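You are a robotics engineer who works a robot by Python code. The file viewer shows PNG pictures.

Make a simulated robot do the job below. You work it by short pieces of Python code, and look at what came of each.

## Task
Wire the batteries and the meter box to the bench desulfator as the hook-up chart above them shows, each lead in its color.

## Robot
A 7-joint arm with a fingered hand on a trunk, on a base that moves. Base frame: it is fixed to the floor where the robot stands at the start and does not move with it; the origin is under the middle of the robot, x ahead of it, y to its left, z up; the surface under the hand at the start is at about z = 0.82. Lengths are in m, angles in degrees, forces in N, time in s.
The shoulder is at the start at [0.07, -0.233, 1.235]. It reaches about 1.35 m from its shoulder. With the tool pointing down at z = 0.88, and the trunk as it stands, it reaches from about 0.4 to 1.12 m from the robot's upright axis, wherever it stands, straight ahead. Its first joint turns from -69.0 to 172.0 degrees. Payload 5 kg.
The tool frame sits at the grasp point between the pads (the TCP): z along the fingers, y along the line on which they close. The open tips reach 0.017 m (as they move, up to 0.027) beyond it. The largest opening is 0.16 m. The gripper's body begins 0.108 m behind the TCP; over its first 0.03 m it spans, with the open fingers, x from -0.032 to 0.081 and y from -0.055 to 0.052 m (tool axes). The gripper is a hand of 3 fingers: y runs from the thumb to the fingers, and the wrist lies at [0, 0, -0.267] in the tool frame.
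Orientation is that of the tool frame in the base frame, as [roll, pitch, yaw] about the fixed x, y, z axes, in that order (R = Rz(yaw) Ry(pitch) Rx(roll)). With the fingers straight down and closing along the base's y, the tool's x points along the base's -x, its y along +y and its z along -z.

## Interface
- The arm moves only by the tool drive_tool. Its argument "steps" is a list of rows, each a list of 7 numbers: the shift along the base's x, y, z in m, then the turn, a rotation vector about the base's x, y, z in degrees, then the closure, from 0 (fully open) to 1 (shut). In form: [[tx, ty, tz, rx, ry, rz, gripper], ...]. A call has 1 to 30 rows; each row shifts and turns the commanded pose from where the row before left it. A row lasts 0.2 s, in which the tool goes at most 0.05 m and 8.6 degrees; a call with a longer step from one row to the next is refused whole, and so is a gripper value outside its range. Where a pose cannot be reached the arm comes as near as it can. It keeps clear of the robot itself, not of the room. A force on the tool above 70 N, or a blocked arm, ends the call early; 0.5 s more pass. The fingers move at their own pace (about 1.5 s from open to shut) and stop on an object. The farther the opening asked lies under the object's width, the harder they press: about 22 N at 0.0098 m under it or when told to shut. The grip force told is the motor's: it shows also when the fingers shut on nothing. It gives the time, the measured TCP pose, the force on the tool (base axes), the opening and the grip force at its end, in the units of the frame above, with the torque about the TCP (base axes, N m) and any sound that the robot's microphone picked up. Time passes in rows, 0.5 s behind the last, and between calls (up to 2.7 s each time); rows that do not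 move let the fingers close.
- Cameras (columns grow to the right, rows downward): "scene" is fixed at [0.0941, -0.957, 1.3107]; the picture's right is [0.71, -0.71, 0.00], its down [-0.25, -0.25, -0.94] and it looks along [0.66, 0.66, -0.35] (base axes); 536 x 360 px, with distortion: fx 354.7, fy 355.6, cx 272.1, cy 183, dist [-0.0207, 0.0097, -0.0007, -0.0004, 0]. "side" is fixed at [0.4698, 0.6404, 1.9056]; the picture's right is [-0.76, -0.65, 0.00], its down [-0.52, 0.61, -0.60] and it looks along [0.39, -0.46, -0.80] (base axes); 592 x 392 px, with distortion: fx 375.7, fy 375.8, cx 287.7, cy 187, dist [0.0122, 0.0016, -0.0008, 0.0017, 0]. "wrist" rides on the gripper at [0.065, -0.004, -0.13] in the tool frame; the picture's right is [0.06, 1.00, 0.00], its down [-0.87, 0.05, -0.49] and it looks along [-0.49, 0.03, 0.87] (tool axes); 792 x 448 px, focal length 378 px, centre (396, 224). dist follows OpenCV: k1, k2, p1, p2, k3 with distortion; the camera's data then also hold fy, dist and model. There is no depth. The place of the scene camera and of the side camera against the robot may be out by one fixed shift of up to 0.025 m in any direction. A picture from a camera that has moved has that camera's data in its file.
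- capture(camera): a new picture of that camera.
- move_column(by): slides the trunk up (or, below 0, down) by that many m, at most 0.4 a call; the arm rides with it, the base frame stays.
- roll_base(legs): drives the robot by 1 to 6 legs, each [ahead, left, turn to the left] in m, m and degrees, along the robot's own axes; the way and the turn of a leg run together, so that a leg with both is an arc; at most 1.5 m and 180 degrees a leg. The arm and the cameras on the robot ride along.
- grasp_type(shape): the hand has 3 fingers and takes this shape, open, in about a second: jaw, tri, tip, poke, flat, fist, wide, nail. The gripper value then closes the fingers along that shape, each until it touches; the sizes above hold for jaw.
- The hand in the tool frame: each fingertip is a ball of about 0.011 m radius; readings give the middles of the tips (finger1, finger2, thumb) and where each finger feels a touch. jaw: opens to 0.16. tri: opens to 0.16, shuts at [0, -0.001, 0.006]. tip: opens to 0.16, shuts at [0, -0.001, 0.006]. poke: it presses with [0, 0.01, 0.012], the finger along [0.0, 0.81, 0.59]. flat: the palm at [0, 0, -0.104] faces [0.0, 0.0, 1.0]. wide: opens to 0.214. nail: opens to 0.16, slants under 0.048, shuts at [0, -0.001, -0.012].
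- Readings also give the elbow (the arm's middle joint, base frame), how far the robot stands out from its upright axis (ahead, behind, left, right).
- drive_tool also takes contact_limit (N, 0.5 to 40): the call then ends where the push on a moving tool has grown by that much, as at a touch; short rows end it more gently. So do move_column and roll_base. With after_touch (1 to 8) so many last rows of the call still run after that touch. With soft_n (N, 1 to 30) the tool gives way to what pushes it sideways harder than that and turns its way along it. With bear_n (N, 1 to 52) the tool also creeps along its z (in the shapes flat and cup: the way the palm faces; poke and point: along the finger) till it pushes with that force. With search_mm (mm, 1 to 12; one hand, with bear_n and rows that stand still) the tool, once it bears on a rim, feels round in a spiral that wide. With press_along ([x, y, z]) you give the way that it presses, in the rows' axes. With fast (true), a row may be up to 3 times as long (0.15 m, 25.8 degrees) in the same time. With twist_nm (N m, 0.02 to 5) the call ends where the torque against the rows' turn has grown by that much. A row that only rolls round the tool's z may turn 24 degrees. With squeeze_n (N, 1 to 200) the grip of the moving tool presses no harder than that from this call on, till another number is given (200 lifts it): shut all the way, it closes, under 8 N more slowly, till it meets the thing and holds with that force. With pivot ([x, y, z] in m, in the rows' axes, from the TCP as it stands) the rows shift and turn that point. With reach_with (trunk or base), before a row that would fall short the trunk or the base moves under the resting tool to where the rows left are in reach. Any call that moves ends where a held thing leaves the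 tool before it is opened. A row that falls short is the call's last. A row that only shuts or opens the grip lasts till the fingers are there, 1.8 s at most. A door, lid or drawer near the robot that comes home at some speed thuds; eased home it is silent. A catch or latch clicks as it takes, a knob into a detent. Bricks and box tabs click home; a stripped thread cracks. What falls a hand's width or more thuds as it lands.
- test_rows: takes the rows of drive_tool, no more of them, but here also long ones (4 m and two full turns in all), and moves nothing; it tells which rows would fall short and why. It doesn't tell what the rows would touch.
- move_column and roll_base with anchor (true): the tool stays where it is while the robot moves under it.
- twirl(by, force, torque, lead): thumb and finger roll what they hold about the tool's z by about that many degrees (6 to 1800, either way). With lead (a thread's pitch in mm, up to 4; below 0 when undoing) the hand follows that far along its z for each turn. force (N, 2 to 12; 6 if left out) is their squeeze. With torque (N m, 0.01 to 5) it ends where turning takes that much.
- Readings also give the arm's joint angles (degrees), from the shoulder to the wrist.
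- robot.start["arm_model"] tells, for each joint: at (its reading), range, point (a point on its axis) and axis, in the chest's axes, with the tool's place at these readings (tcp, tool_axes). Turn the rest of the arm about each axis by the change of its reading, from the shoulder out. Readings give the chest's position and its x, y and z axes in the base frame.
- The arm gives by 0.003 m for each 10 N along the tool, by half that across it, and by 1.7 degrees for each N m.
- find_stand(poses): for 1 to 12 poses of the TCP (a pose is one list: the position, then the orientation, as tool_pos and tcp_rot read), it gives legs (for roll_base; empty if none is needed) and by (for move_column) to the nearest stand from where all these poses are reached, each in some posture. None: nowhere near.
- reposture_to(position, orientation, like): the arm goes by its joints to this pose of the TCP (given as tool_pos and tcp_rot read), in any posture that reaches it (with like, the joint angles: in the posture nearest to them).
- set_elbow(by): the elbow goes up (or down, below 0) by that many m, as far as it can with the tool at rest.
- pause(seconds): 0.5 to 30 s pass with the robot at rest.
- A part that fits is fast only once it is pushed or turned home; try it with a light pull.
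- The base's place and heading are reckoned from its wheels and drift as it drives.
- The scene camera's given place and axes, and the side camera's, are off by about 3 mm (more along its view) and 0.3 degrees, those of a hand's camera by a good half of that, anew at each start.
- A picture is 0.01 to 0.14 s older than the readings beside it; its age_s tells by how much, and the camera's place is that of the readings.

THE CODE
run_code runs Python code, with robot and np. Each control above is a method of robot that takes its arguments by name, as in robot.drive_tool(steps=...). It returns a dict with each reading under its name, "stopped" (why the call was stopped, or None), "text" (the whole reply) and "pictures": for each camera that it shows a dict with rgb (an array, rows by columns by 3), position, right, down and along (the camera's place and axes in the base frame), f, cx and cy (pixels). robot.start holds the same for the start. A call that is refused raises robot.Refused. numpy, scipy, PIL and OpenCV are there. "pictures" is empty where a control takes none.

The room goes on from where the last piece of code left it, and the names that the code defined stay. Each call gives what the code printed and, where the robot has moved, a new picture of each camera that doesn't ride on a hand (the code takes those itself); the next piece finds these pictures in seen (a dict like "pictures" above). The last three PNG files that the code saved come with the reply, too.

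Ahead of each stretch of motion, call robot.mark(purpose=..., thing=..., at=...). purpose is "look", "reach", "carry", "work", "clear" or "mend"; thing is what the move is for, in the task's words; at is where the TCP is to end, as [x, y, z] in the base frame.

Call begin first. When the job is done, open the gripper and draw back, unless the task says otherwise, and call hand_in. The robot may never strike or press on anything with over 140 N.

Request:
begin()

```text
The code runs in /workdir/runs/start0.
clock: 0.0
tool_pos: [0.7956, -0.0926, 1.0966]
tcp_rot: [-180.0, -0.1, 180.0]
ft_force: [0.4, 0.4, 0.6]
moment: [0.02, -0.02, -0.02]
opening: 0.1598
gripper_force: 0.1
shape: jaw
fingertips: [[0.0151, 0.0905, 0.0074], [-0.0151, 0.0898, 0.0073], [0.0, -0.0921, 0.0048]]
joint angles: [118.9, 24.9, -107.4, 94.0, -83.8, 25.3, 66.6]
elbow: [0.5343, -0.4387, 1.4787]
trunk travel left (down, up): [-0.625, 0.315]
robot x, y, heading: [-0.0014, -0.0001, -0.1]
stands out: [0.857, 0.28, 0.28, 0.532]
chest position: [0.0067, -0.0028, 1.2342]
chest axes: [[1.0, 0.0, -0.0049], [0.0, 1.0, 0.003], [0.0049, -0.003, 1.0]]
at 0 s; pictures: scene, side
```

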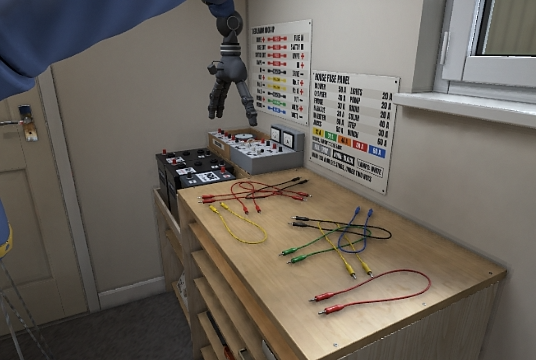

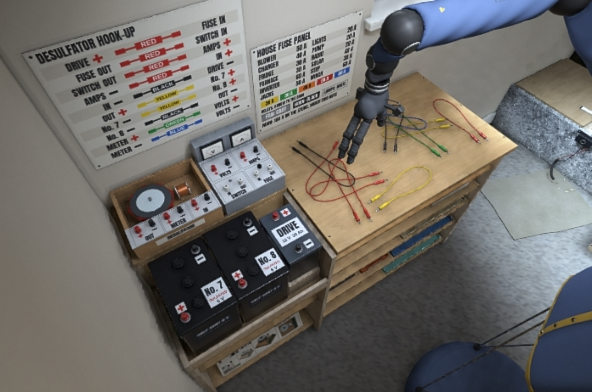

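```python
from PIL import Image
import cv2
print(robot.start.keys())
print(robot.start['text'])
print(robot.start['arm_model'])
pics={}
for c in ['scene','side','wrist']:
    r=robot.capture(camera=c)
    p=r['pictures'][c]; pics[c]=p
    print(c,{k:v for k,v in p.items() if k!='rgb'})
    im=Image.fromarray(p['rgb']); 
    s=3 if c!='wrist' else 2
    im.resize((im.width*s,im.height*s),Image.LANCZOS).save(c+'.png')
```

```text
dict_keys(['stopped', 'text', 'clock', 'tool_pos', 'tcp_rot', 'ft_force', 'moment', 'opening', 'gripper_force', 'shape', 'fingertips', 'joint angles', 'elbow', 'trunk travel left (down, up)', 'robot x, y, heading', 'stands out', 'chest position', 'chest axes', 'pictures', 'arm_model'])
clock: 0.0
tool_pos: [0.7956, -0.0926, 1.0966]
tcp_rot: [-180.0, -0.1, 180.0]
ft_force: [0.4, 0.4, 0.6]
moment: [0.02, -0.02, -0.02]
opening: 0.1598
gripper_force: 0.1
shape: jaw
fingertips: [[0.0151, 0.0905, 0.0074], [-0.0151, 0.0898, 0.0073], [0.0, -0.0921, 0.0048]]
joint angles: [118.9, 24.9, -107.4, 94.0, -83.8, 25.3, 66.6]
elbow: [0.5343, -0.4387, 1.4787]
trunk travel left (down, up): [-0.625, 0.315]
robot x, y, heading: [-0.0014, -0.0001, -0.1]
stands out: [0.857, 0.28, 0.28, 0.532]
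chest position: [0.0067, -0.0028, 1.2342]
chest axes: [[1.0, 0.0, -0.0049], [0.0, 1.0, 0.003], [0.0049, -0.003, 1.0]]
{'at': [118.86, 24.87, -107.39, 94.05, -83.76, 25.34, 66.59], 'range': [[-66.0, 170.0], [-23.0, 147.0], [-147.0, 147.0], [2.0, 144.0], [-84.0, 84.0], [-115.0, 115.0], [-172.0, 172.0]], 'point': [[0.0639, -0.1416, 0.0013], [0.0639, -0.2295, 0.0015], [0.1974, -0.3002, 0.0762], [0.5277, -0.4324, 0.2478], [0.7449, -0.067, 0.2221], [0.7827, -0.0835, 0.1374], [0.7832, -0.0838, 0.0824]], 'axis': [[0.0, -1.0, 0.003], [0.4869, -0.0026, -0.8734], [0.7925, -0.4192, 0.443], [-0.3549, 0.2738, 0.8939], [0.8255, -0.3571, 0.4371], [0.3977, 0.9175, -0.0014], [0.0087, -0.0053, -0.9999]], 'slides': [False, False, False, False, False, False, False], 'tcp': [0.785, -0.0849, -0.1293], 'tool_axes': [[-1.0, 0.0003, -0.0087], [0.0004, 1.0, -0.0053], [0.0087, -0.0053, -0.9999]]}
scene {'position': array([ 0.0941, -0.957 ,  1.3107]), 'right': array([ 0.7059, -0.7083,  0.    ]), 'down': array([-0.2476, -0.2468, -0.9369]), 'along': array([ 0.6636,  0.6613, -0.3496]), 'f': 354.7, 'cx': 272.1, 'cy': 183.0, 'fy': 355.6, 'dist': array([-0.0207,  0.0097, -0.0007, -0.0004,  0.    ]), 'model': 'radial', 'age_s': 0.038}
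side {'position': array([0.4698, 0.6404, 1.9056]), 'right': array([-0.7607, -0.6491,  0.    ]), 'down': array([-0.5192,  0.6084, -0.6003]), 'along': array([ 0.3897, -0.4566, -0.7998]), 'f': 375.7, 'cx': 287.7, 'cy': 187.0, 'fy': 375.8, 'dist': array([ 0.0122,  0.0016, -0.0008,  0.0017,  0.    ]), 'model': 'radial', 'age_s': 0.032}
wrist {'position': array([ 0.7293, -0.0976,  1.2274]), 'right': array([-0.0618,  0.9981, -0.0011]), 'down': array([0.8695, 0.0544, 0.491 ]), 'along': array([ 0.4902,  0.0294, -0.8712]), 'f': 377.6, 'cx': 396.0, 'cy': 224.0, 'age_s': 0.027}
at 0 s; pictures: scene.png, side.png, wrist.png
```

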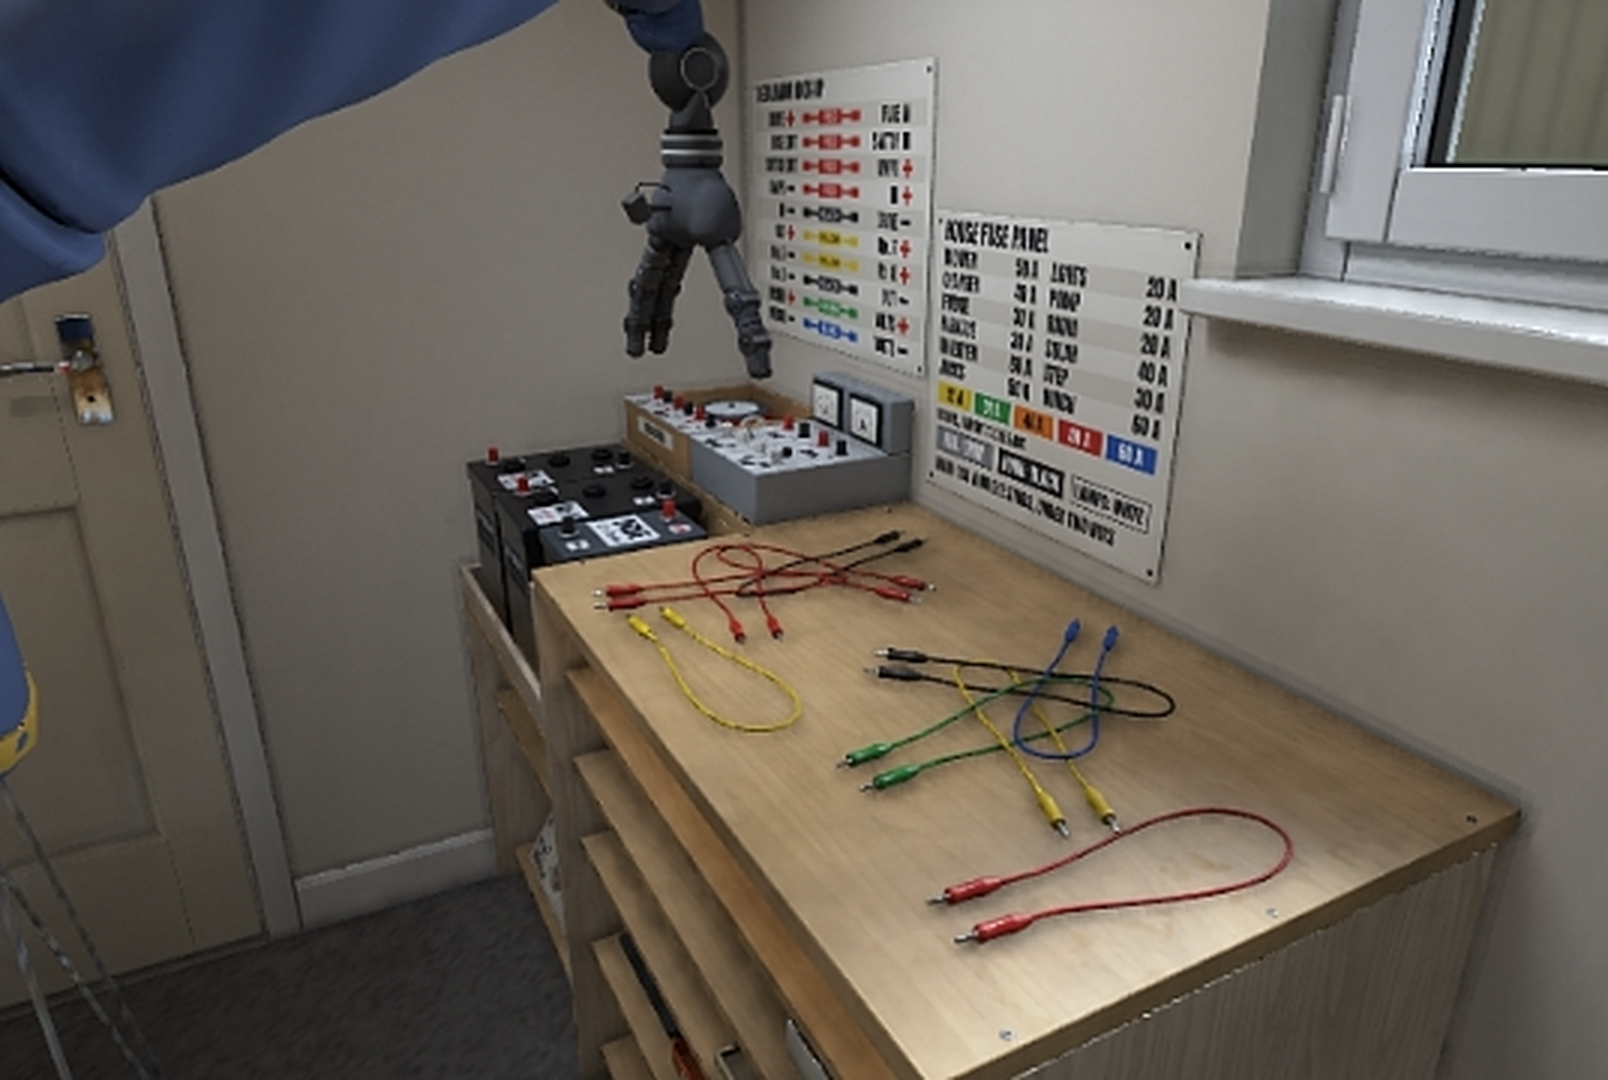

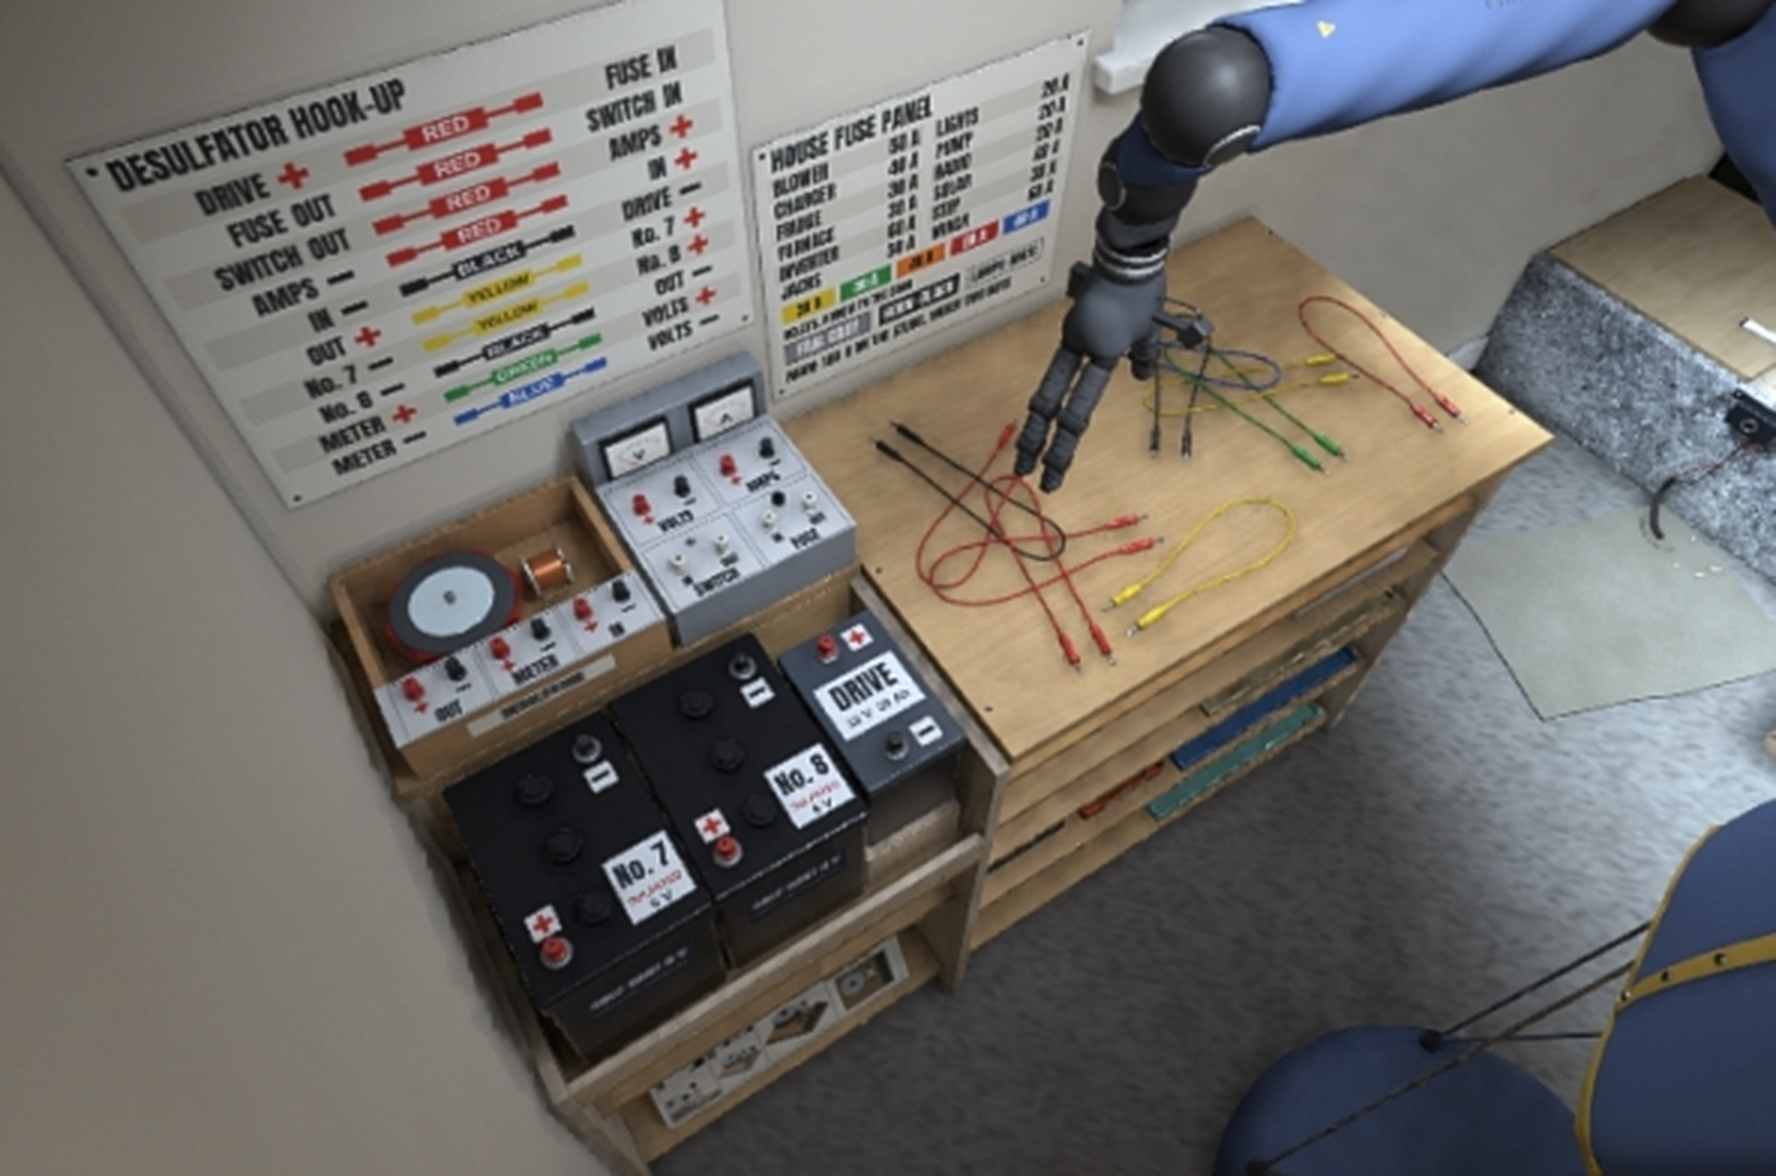

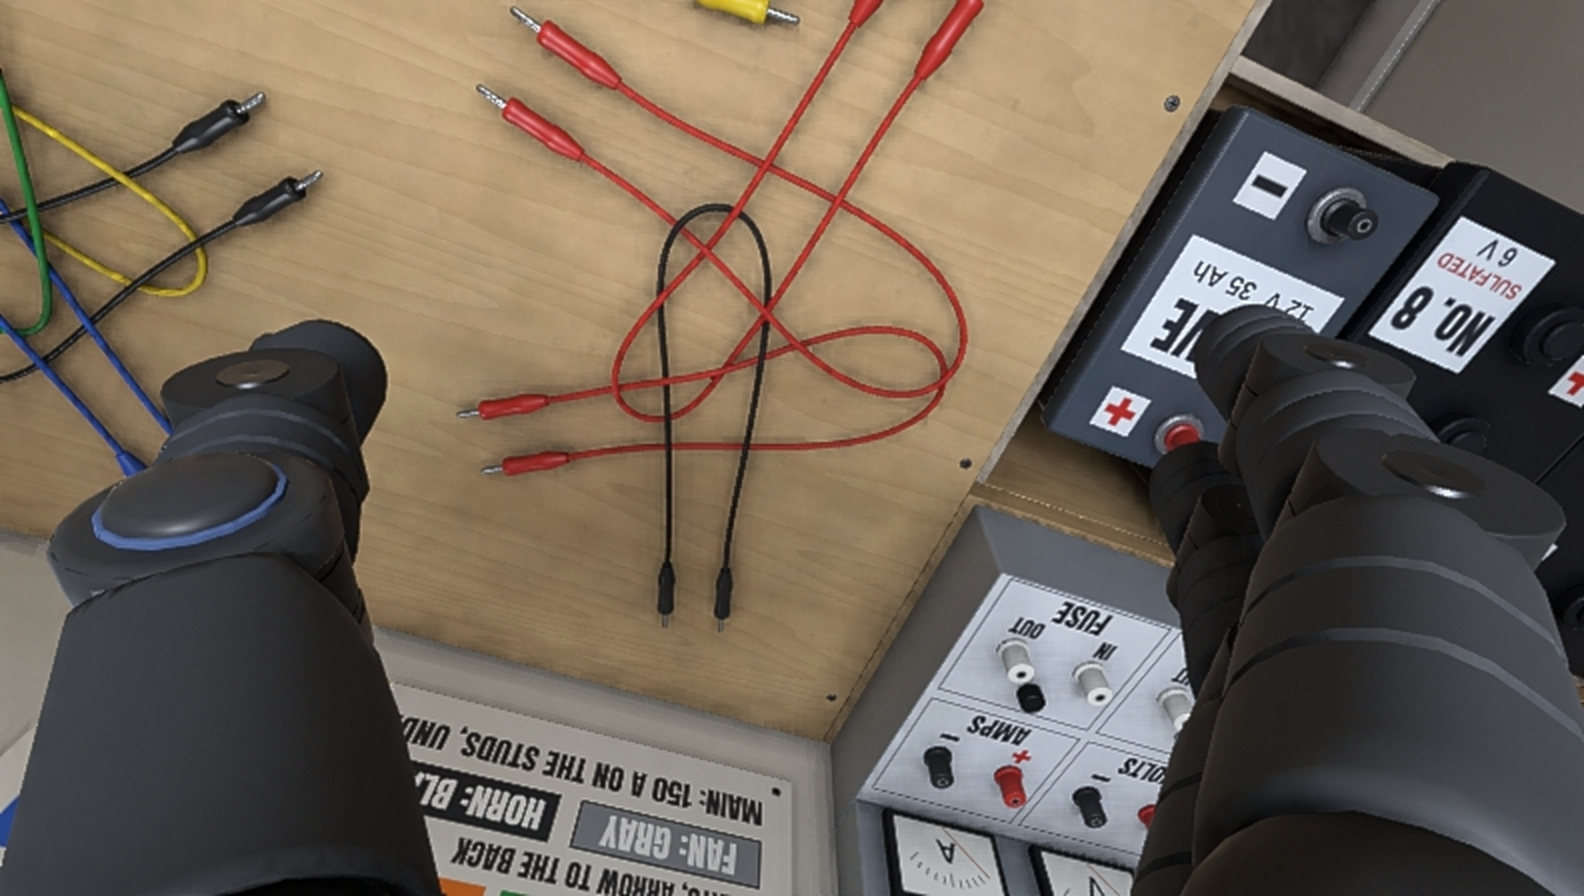

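```python
from scipy.spatial.transform import Rotation as Rot
from scipy.optimize import least_squares
from PIL import ImageDraw
np.set_printoptions(precision=4,suppress=True,linewidth=160)
def camR(p): return np.array([p['right'],p['down'],p['along']],float)
def camK(p): return np.array([[p['f'],0,p['cx']],[0,p.get('fy',p['f']),p['cy']],[0,0,1.]])
def ray(p,u,v):
    d=p.get('dist',np.zeros(5))
    xy=cv2.undistortPoints(np.array([[[u,v]]],float),camK(p),np.array(d,float))[0,0]
    r=camR(p).T@np.array([xy[0],xy[1],1.]); return np.array(p['position'],float),r/np.linalg.norm(r)
def onz(p,u,v,z):
    o,r=ray(p,u,v); return o+r*(z-o[2])/r[2]
def proj(p,X):
    X=np.atleast_2d(np.array(X,float)); c=(X-p['position'])@camR(p).T
    uv,_=cv2.projectPoints(c,np.zeros(3),np.zeros(3),camK(p),np.array(p.get('dist',np.zeros(5)),float))
    return uv[:,0,:] if len(X)>1 else uv[0,0]
def tri(obs):
    A=np.zeros((3,3));b=np.zeros(3);rs=[]
    for p,u,v in obs:
        o,r=ray(p,u,v);M=np.eye(3)-np.outer(r,r);A+=M;b+=M@o;rs.append((o,M))
    X=np.linalg.solve(A,b); return X,[round(float(np.linalg.norm(M@(X-o))),4) for o,M in rs]
def crop(p,x0,y0,x1,y1,s,name,grid=10,marks=None):
    im=Image.fromarray(p['rgb']).crop((x0,y0,x1,y1)).resize(((x1-x0)*s,(y1-y0)*s),Image.BICUBIC)
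    d=ImageDraw.Draw(im)
    if grid:
        for x in range((x0//grid+1)*grid,x1,grid):
            X=(x-x0+.5)*s; d.line([(X,0),(X,8)],fill=(0,255,255)); d.text((X-8,9),str(x),fill=(0,255,255))
        for y in range((y0//grid+1)*grid,y1,grid):
            Y=(y-y0+.5)*s; d.line([(0,Y),(8,Y)],fill=(0,255,255)); d.text((10,Y-5),str(y),fill=(0,255,255))
    if marks is not None:
        for m in marks:
            X=(m[0]-x0+.5)*s;Y=(m[1]-y0+.5)*s
            d.line([(X-5,Y),(X+5,Y)],fill=(0,255,0)); d.line([(X,Y-5),(X,Y+5)],fill=(0,255,0))
    im.save(name)
P0=dict(pics)
crop(P0['side'],10,0,270,175,6,'a.png',grid=0)
crop(P0['side'],110,120,330,350,6,'b.png')
crop(P0['scene'],150,110,320,200,9,'c.png')
```

```text
at 0 s; pictures: a.png, b.png, c.png
```

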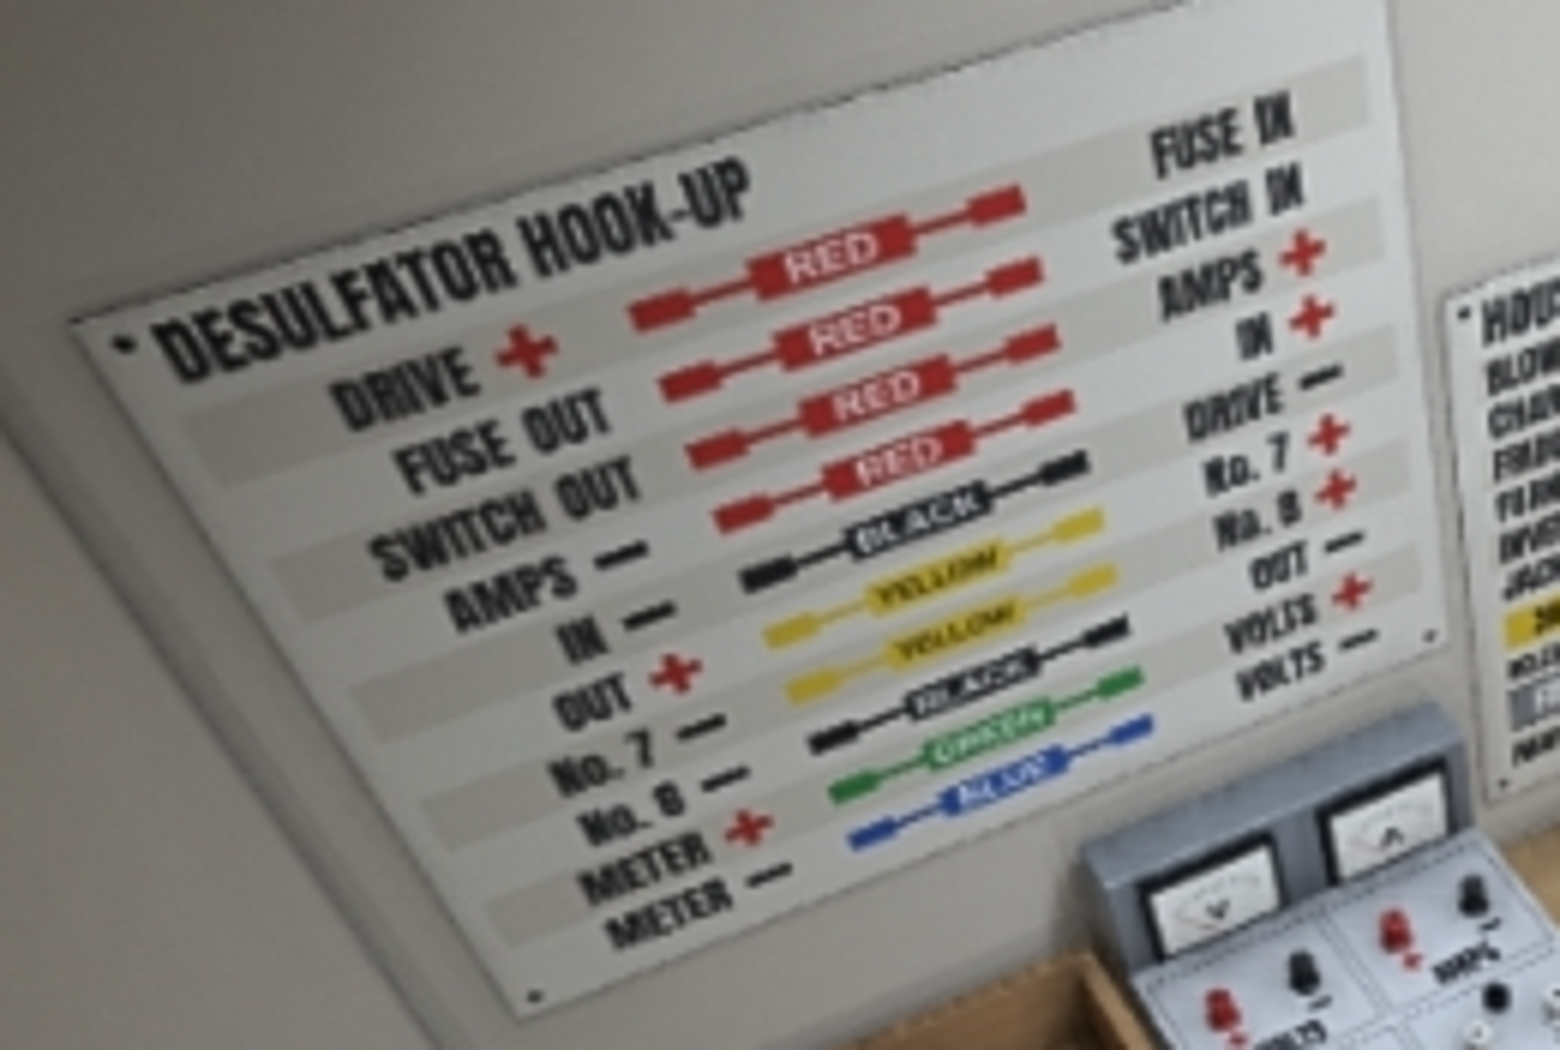

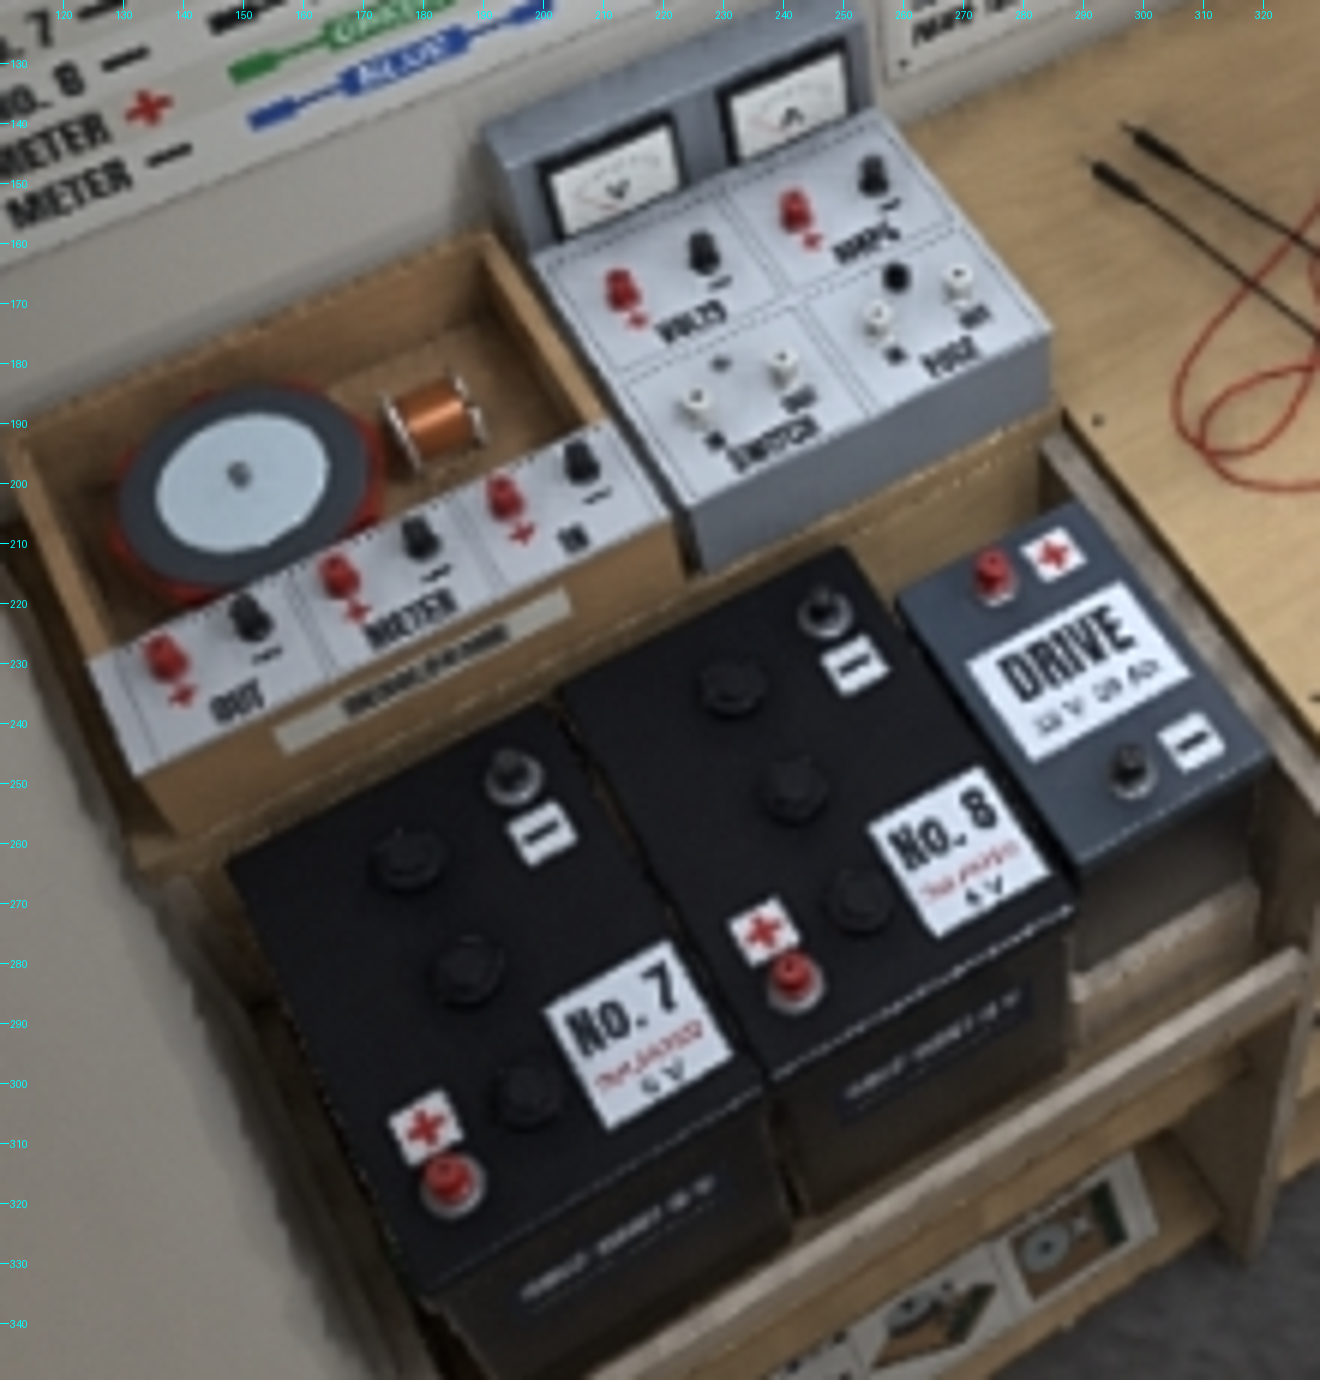

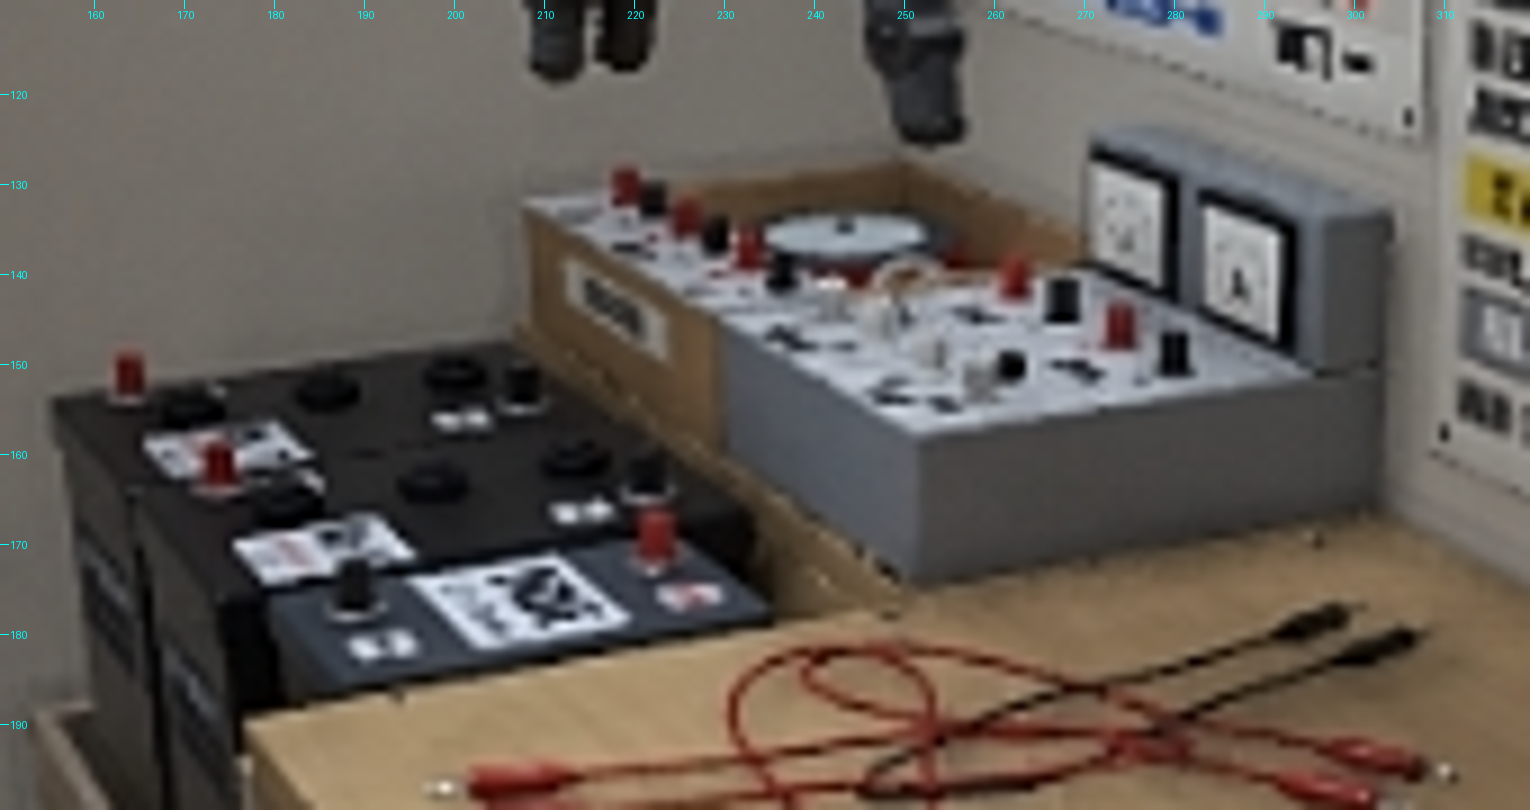

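```python
crop(P0['side'],280,80,520,240,7,'a.png')
crop(P0['scene'],180,165,450,330,6,'b.png')
crop(P0['wrist'],220,0,520,330,4,'c.png',grid=20)
```

```text
at 0 s; pictures: a.png, b.png, c.png
```

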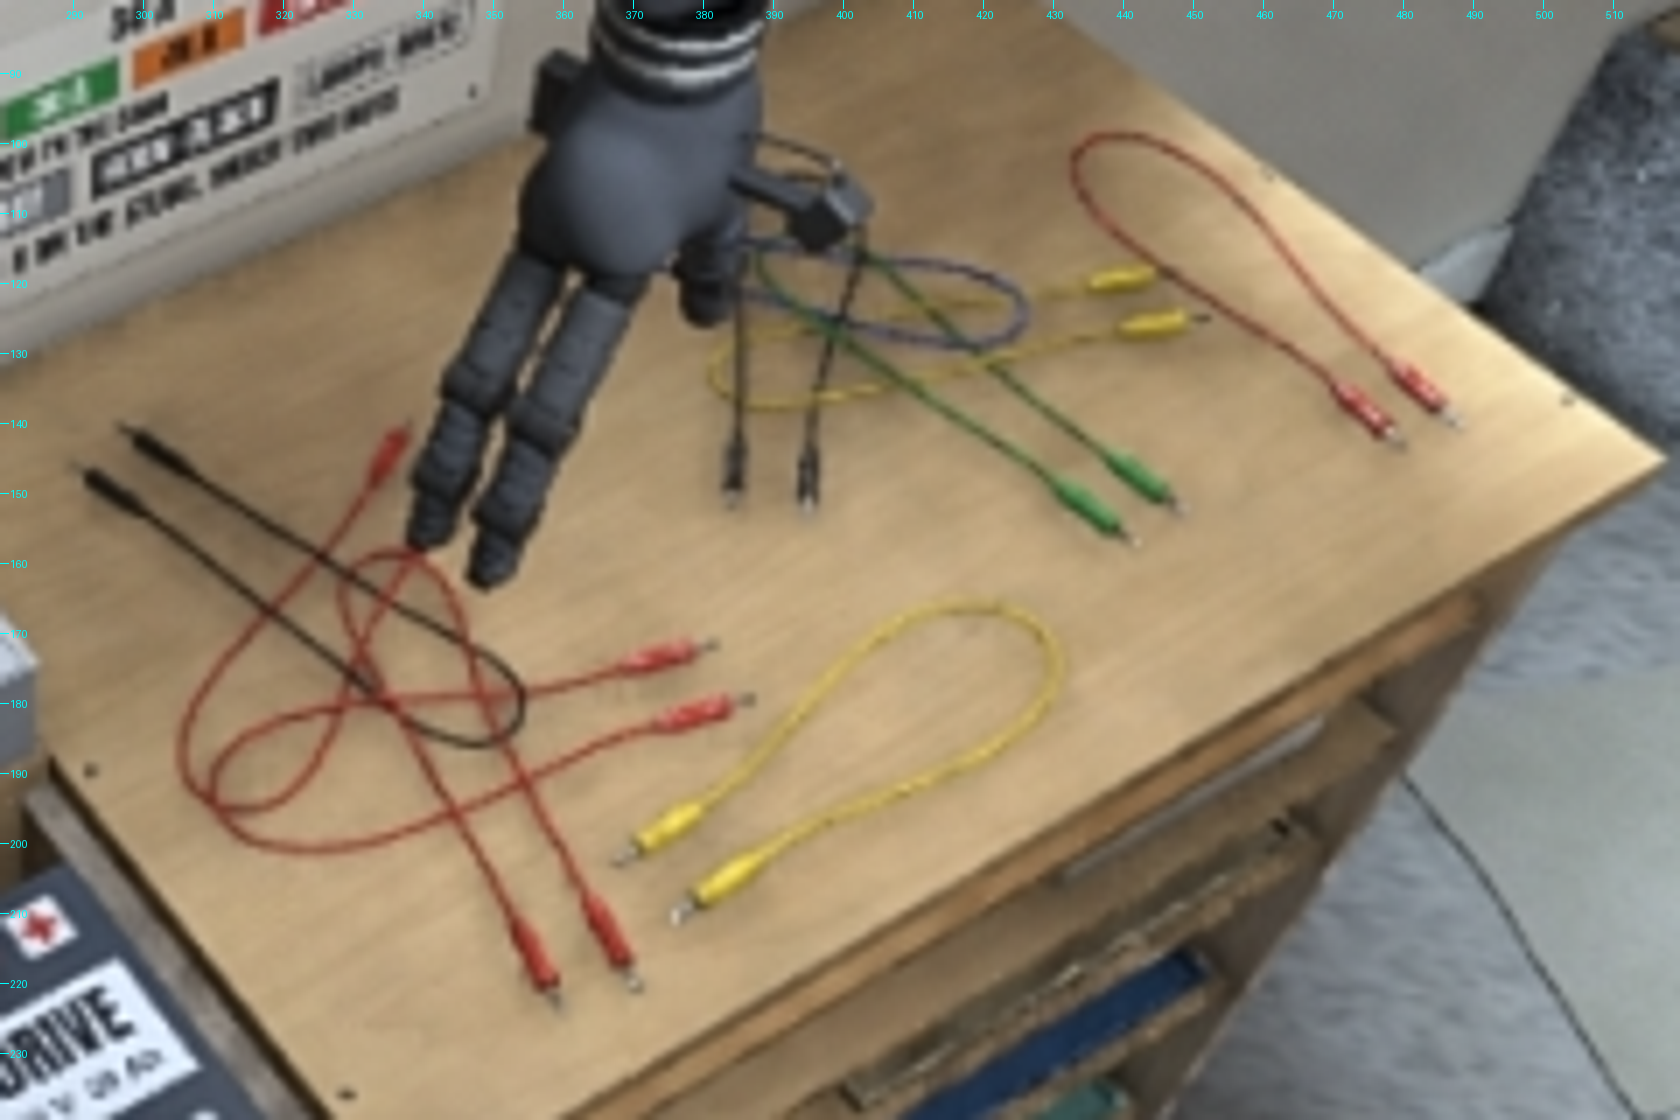

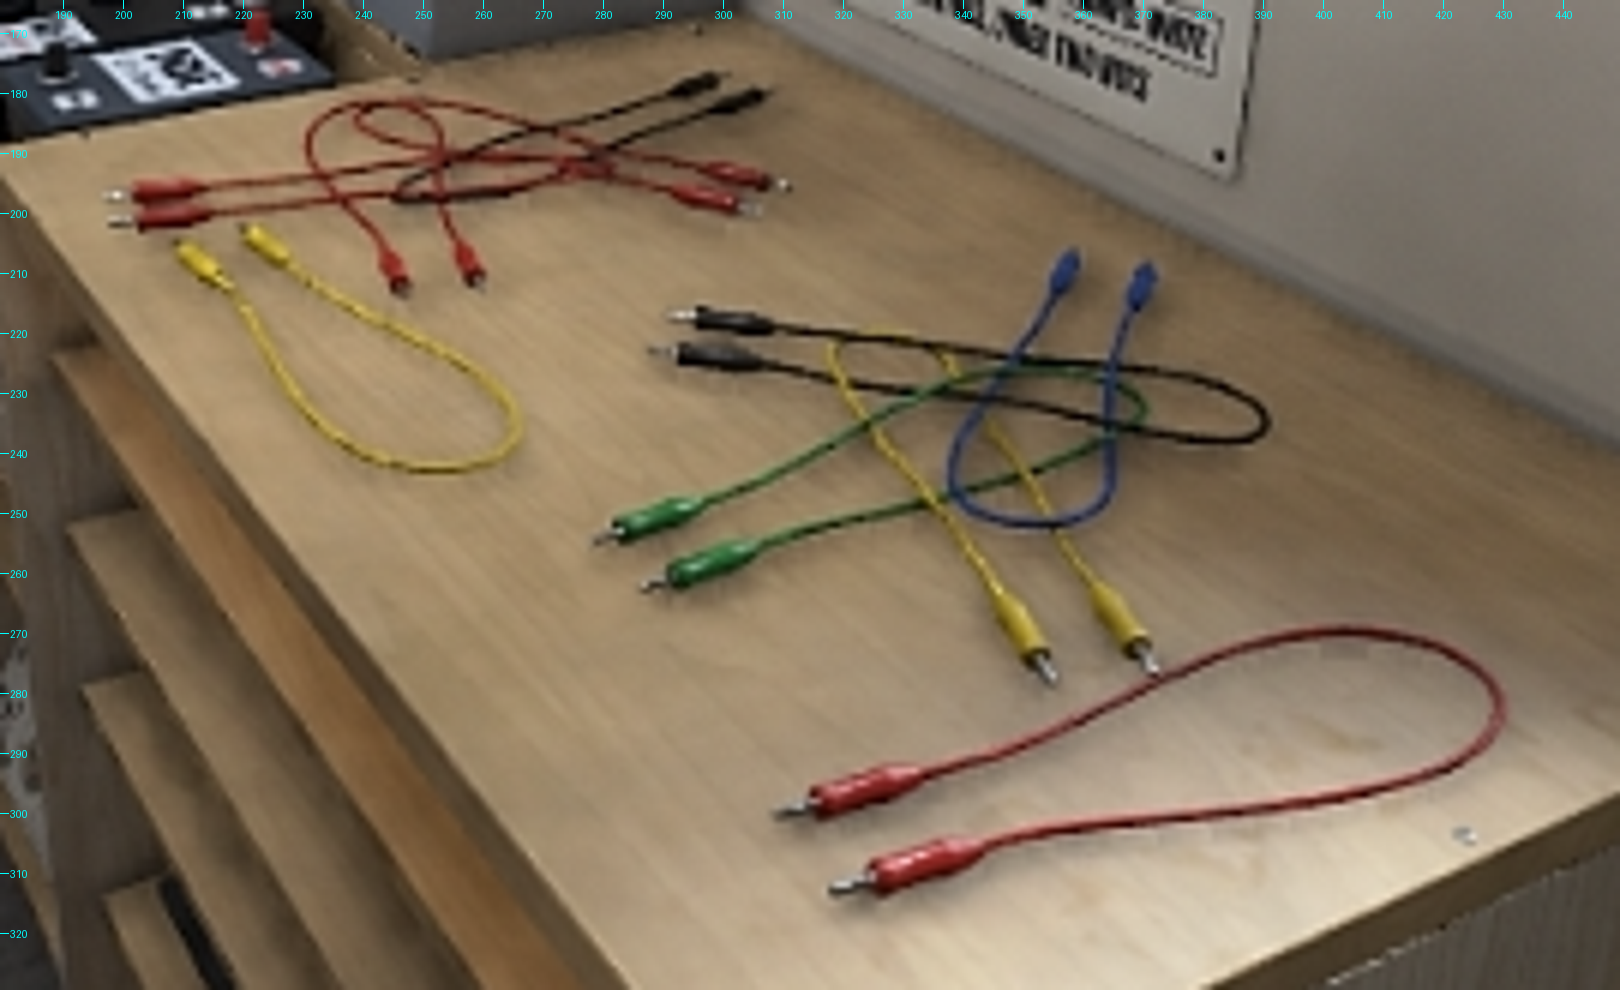

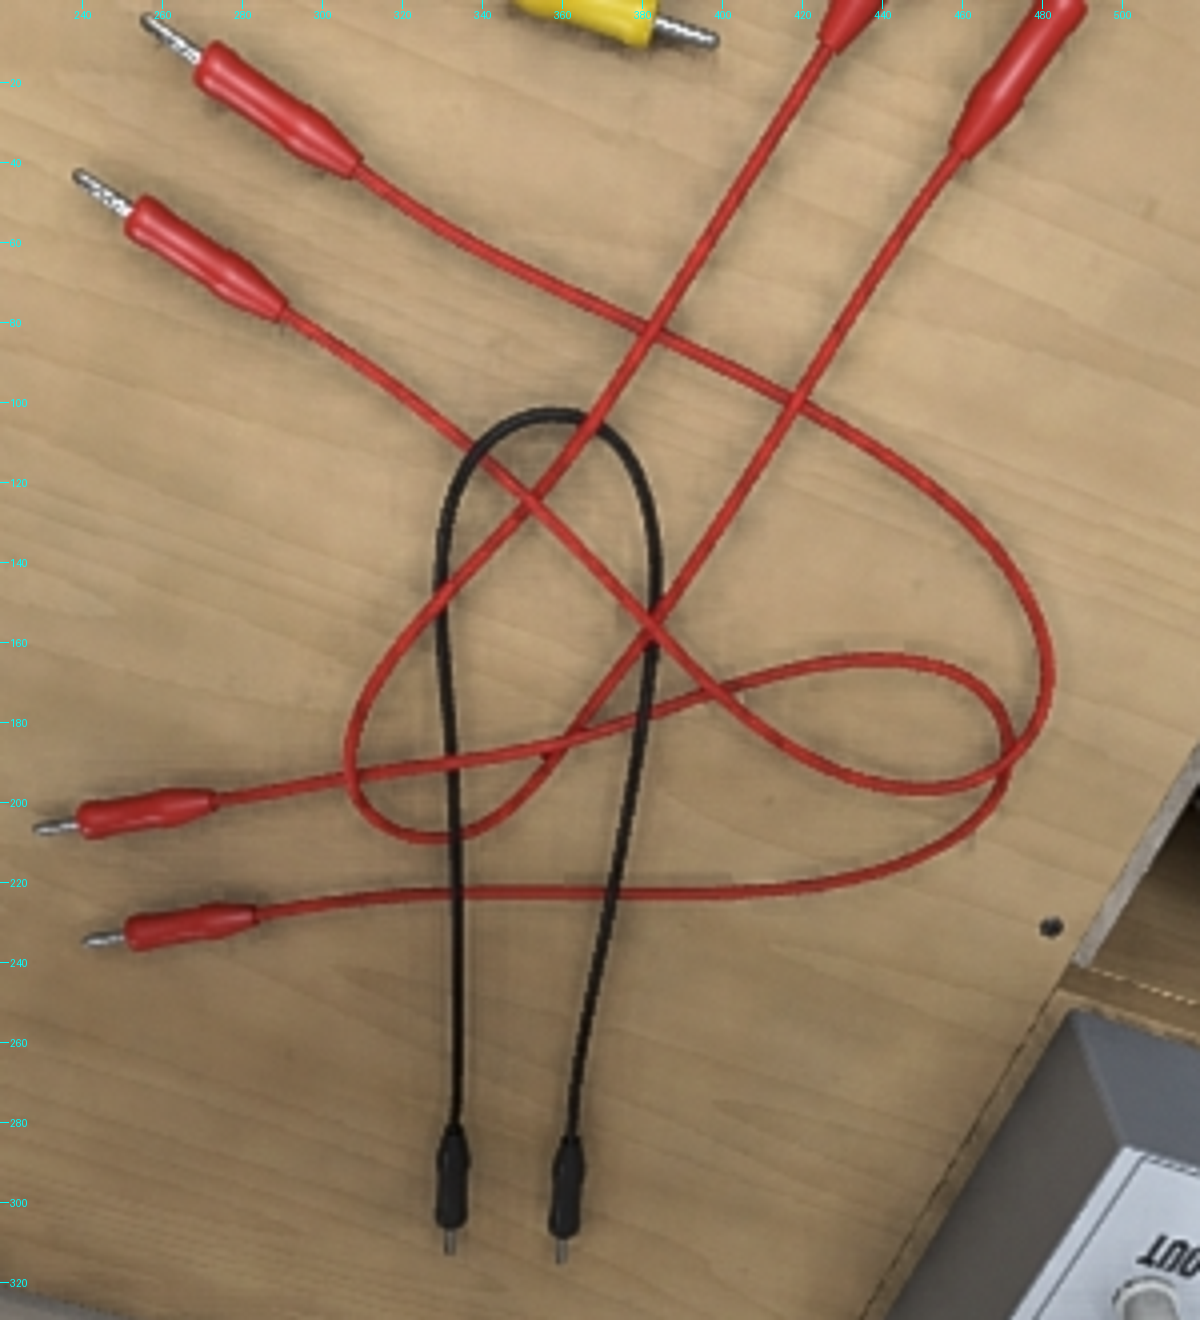

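```python
W,S,C='wrist','side','scene'
cor={
'r1a':{W:(255.3,4.0),S:(386.6,179.4),C:(246.5,213.5)},
'r1b':{W:(238.5,43.0),S:(381.5,171.6),C:(259.2,212.5)},
'r2a':{W:(228.3,206.5),C:(306.2,199.5)},
'r2b':{W:(240.5,234.8),C:(311.2,195.5)},
'k1a':{W:(331.8,313),S:(296.4,140.2),C:(308.3,180)},
'k1b':{W:(359.8,315.3),S:(289.8,145.8),C:(301.3,177.2)},
's1':{W:(482.3,231.3),S:(292.5,189.5)},
's2':{W:(585.5,51),S:(328.9,235.8),C:(193.6,186.7)},
's3':{W:(415,348),C:(295.8,169.3)},
'y1':{W:(399,10),S:(367.2,202.6)},
'FOUT':{W:(509.5,336.5),S:(269.2,165.2)},
'FIN':{W:(548.5,347),S:(255.7,171.8)},
'A-':{W:(470,389.5),S:(255,147),C:(279.5,146.3)},
'A+':{W:(507,399.5),S:(241.8,152.8),C:(273.5,143)},
'D-':{W:(681,111.5),S:(298,246.5),C:(188.8,172)},
'D+':{S:(274.8,213.3),C:(222.2,166.3)},
'7+':{S:(184,314.8),C:(163.6,149)},
'8+':{S:(241.5,280.7),C:(173.8,158.8)},
'O+':{S:(136.5,227),C:(218.8,128.4)},
's4':{S:(503,136.5),C:(334.7,344.5)},
's5':{S:(460.3,104.3),C:(423,303.3)},
'r4a':{S:(479.6,143.3),C:(308.4,300)},
'r4b':{S:(488,140.7),C:(317.6,312.2)},
'ga':{S:(441.7,157),C:(278,254.3)},
'gb':{S:(448.7,153),C:(285.6,262.3)},
'corner':{S:(517.3,145),C:(316.5,360)},
}
del cor['corner']
names=list(cor)
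def mk(p,sh,rv):
    q=dict(p);q['position']=p['position']+sh;R=Rot.from_rotvec(rv).as_matrix()
    for k in('right','down','along'):q[k]=R@p[k]
    return q
def cams(x): return {W:P0[W],S:mk(P0[S],x[0:3]+x[3:6],x[6:9]),C:mk(P0[C],x[0:3]+x[9:12],x[12:15])}
def res(x):
    cm=cams(x);o=[]
    for i,n in enumerate(names):
        X=x[15+3*i:18+3*i]
        for c,uv in cor[n].items(): o+=list((proj(cm[c],X)-uv)/0.5)
    o+=list(x[0:3]/0.015)+list(x[3:6]/0.003)+list(x[9:12]/0.003)+list(x[6:9]/0.005)+list(x[12:15]/0.005)
    return np.array(o)
x0=np.r_[np.zeros(15),np.concatenate([tri([(P0[c],*uv) for c,uv in cor[n].items()])[0] for n in names])]
s=least_squares(res,x0);print(s.cost,s.x[:15])
for i,n in enumerate(names):print(n,s.x[15+3*i:18+3*i])
CM=cams(s.x)
R0=Rot.from_euler('xyz',robot.start['tcp_rot'],degrees=True).as_matrix()
for t in robot.start['fingertips']:
    X=np.array(robot.start['tool_pos'])+R0@t
    print(proj(CM[S],X),proj(CM[C],X),proj(CM[W],X))
```

```text
9.231159196991454 [-0.0041 -0.0074 -0.0164 -0.0012  0.0001  0.      0.      0.0031  0.002   0.001  -0.0004 -0.0007 -0.0035 -0.0001 -0.0054]
r1a [ 0.7316 -0.2265  0.8288]
r1b [ 0.7651 -0.2469  0.8276]
r2a [ 0.9433 -0.2843  0.8271]
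r2b [ 0.9816 -0.2751  0.8276]
k1a [ 1.1031 -0.1653  0.8267]
k1b [ 1.1048 -0.1262  0.8269]
s1 [0.9606 0.0237 0.8229]
s2 [0.7517 0.0887 0.8232]
s3 [ 1.1699 -0.0421  0.8226]
y1 [ 0.7282 -0.0953  0.8311]
FOUT [1.0427 0.0506 0.9164]
FIN [1.0584 0.1003 0.9145]
A- [1.1369 0.0206 0.9161]
A+ [1.152  0.0705 0.9171]
D- [0.7988 0.1917 0.8431]
D+ [0.9318 0.1494 0.8466]
7+ [0.8999 0.5608 0.8473]
8+ [0.8503 0.3868 0.8455]
O+ [1.1803 0.4883 0.917 ]
s4 [ 0.5025 -0.7121  0.8211]
s5 [ 0.7117 -0.7773  0.8233]
r4a [ 0.5554 -0.6107  0.8272]
r4b [ 0.5386 -0.6461  0.828 ]
ga [ 0.6333 -0.452   0.8283]
gb [ 0.6222 -0.4876  0.8274]
[348.9656 161.3183] [210.5919 115.935 ] [631.0689 177.8026]
[340.3278 155.8804] [218.1073 114.8276] [603.8693 242.7696]
[379.8469 123.4778] [251.4413 122.1023] [164.2375 189.121 ]
at 0 s; pictures: none, as the robot has not moved
```

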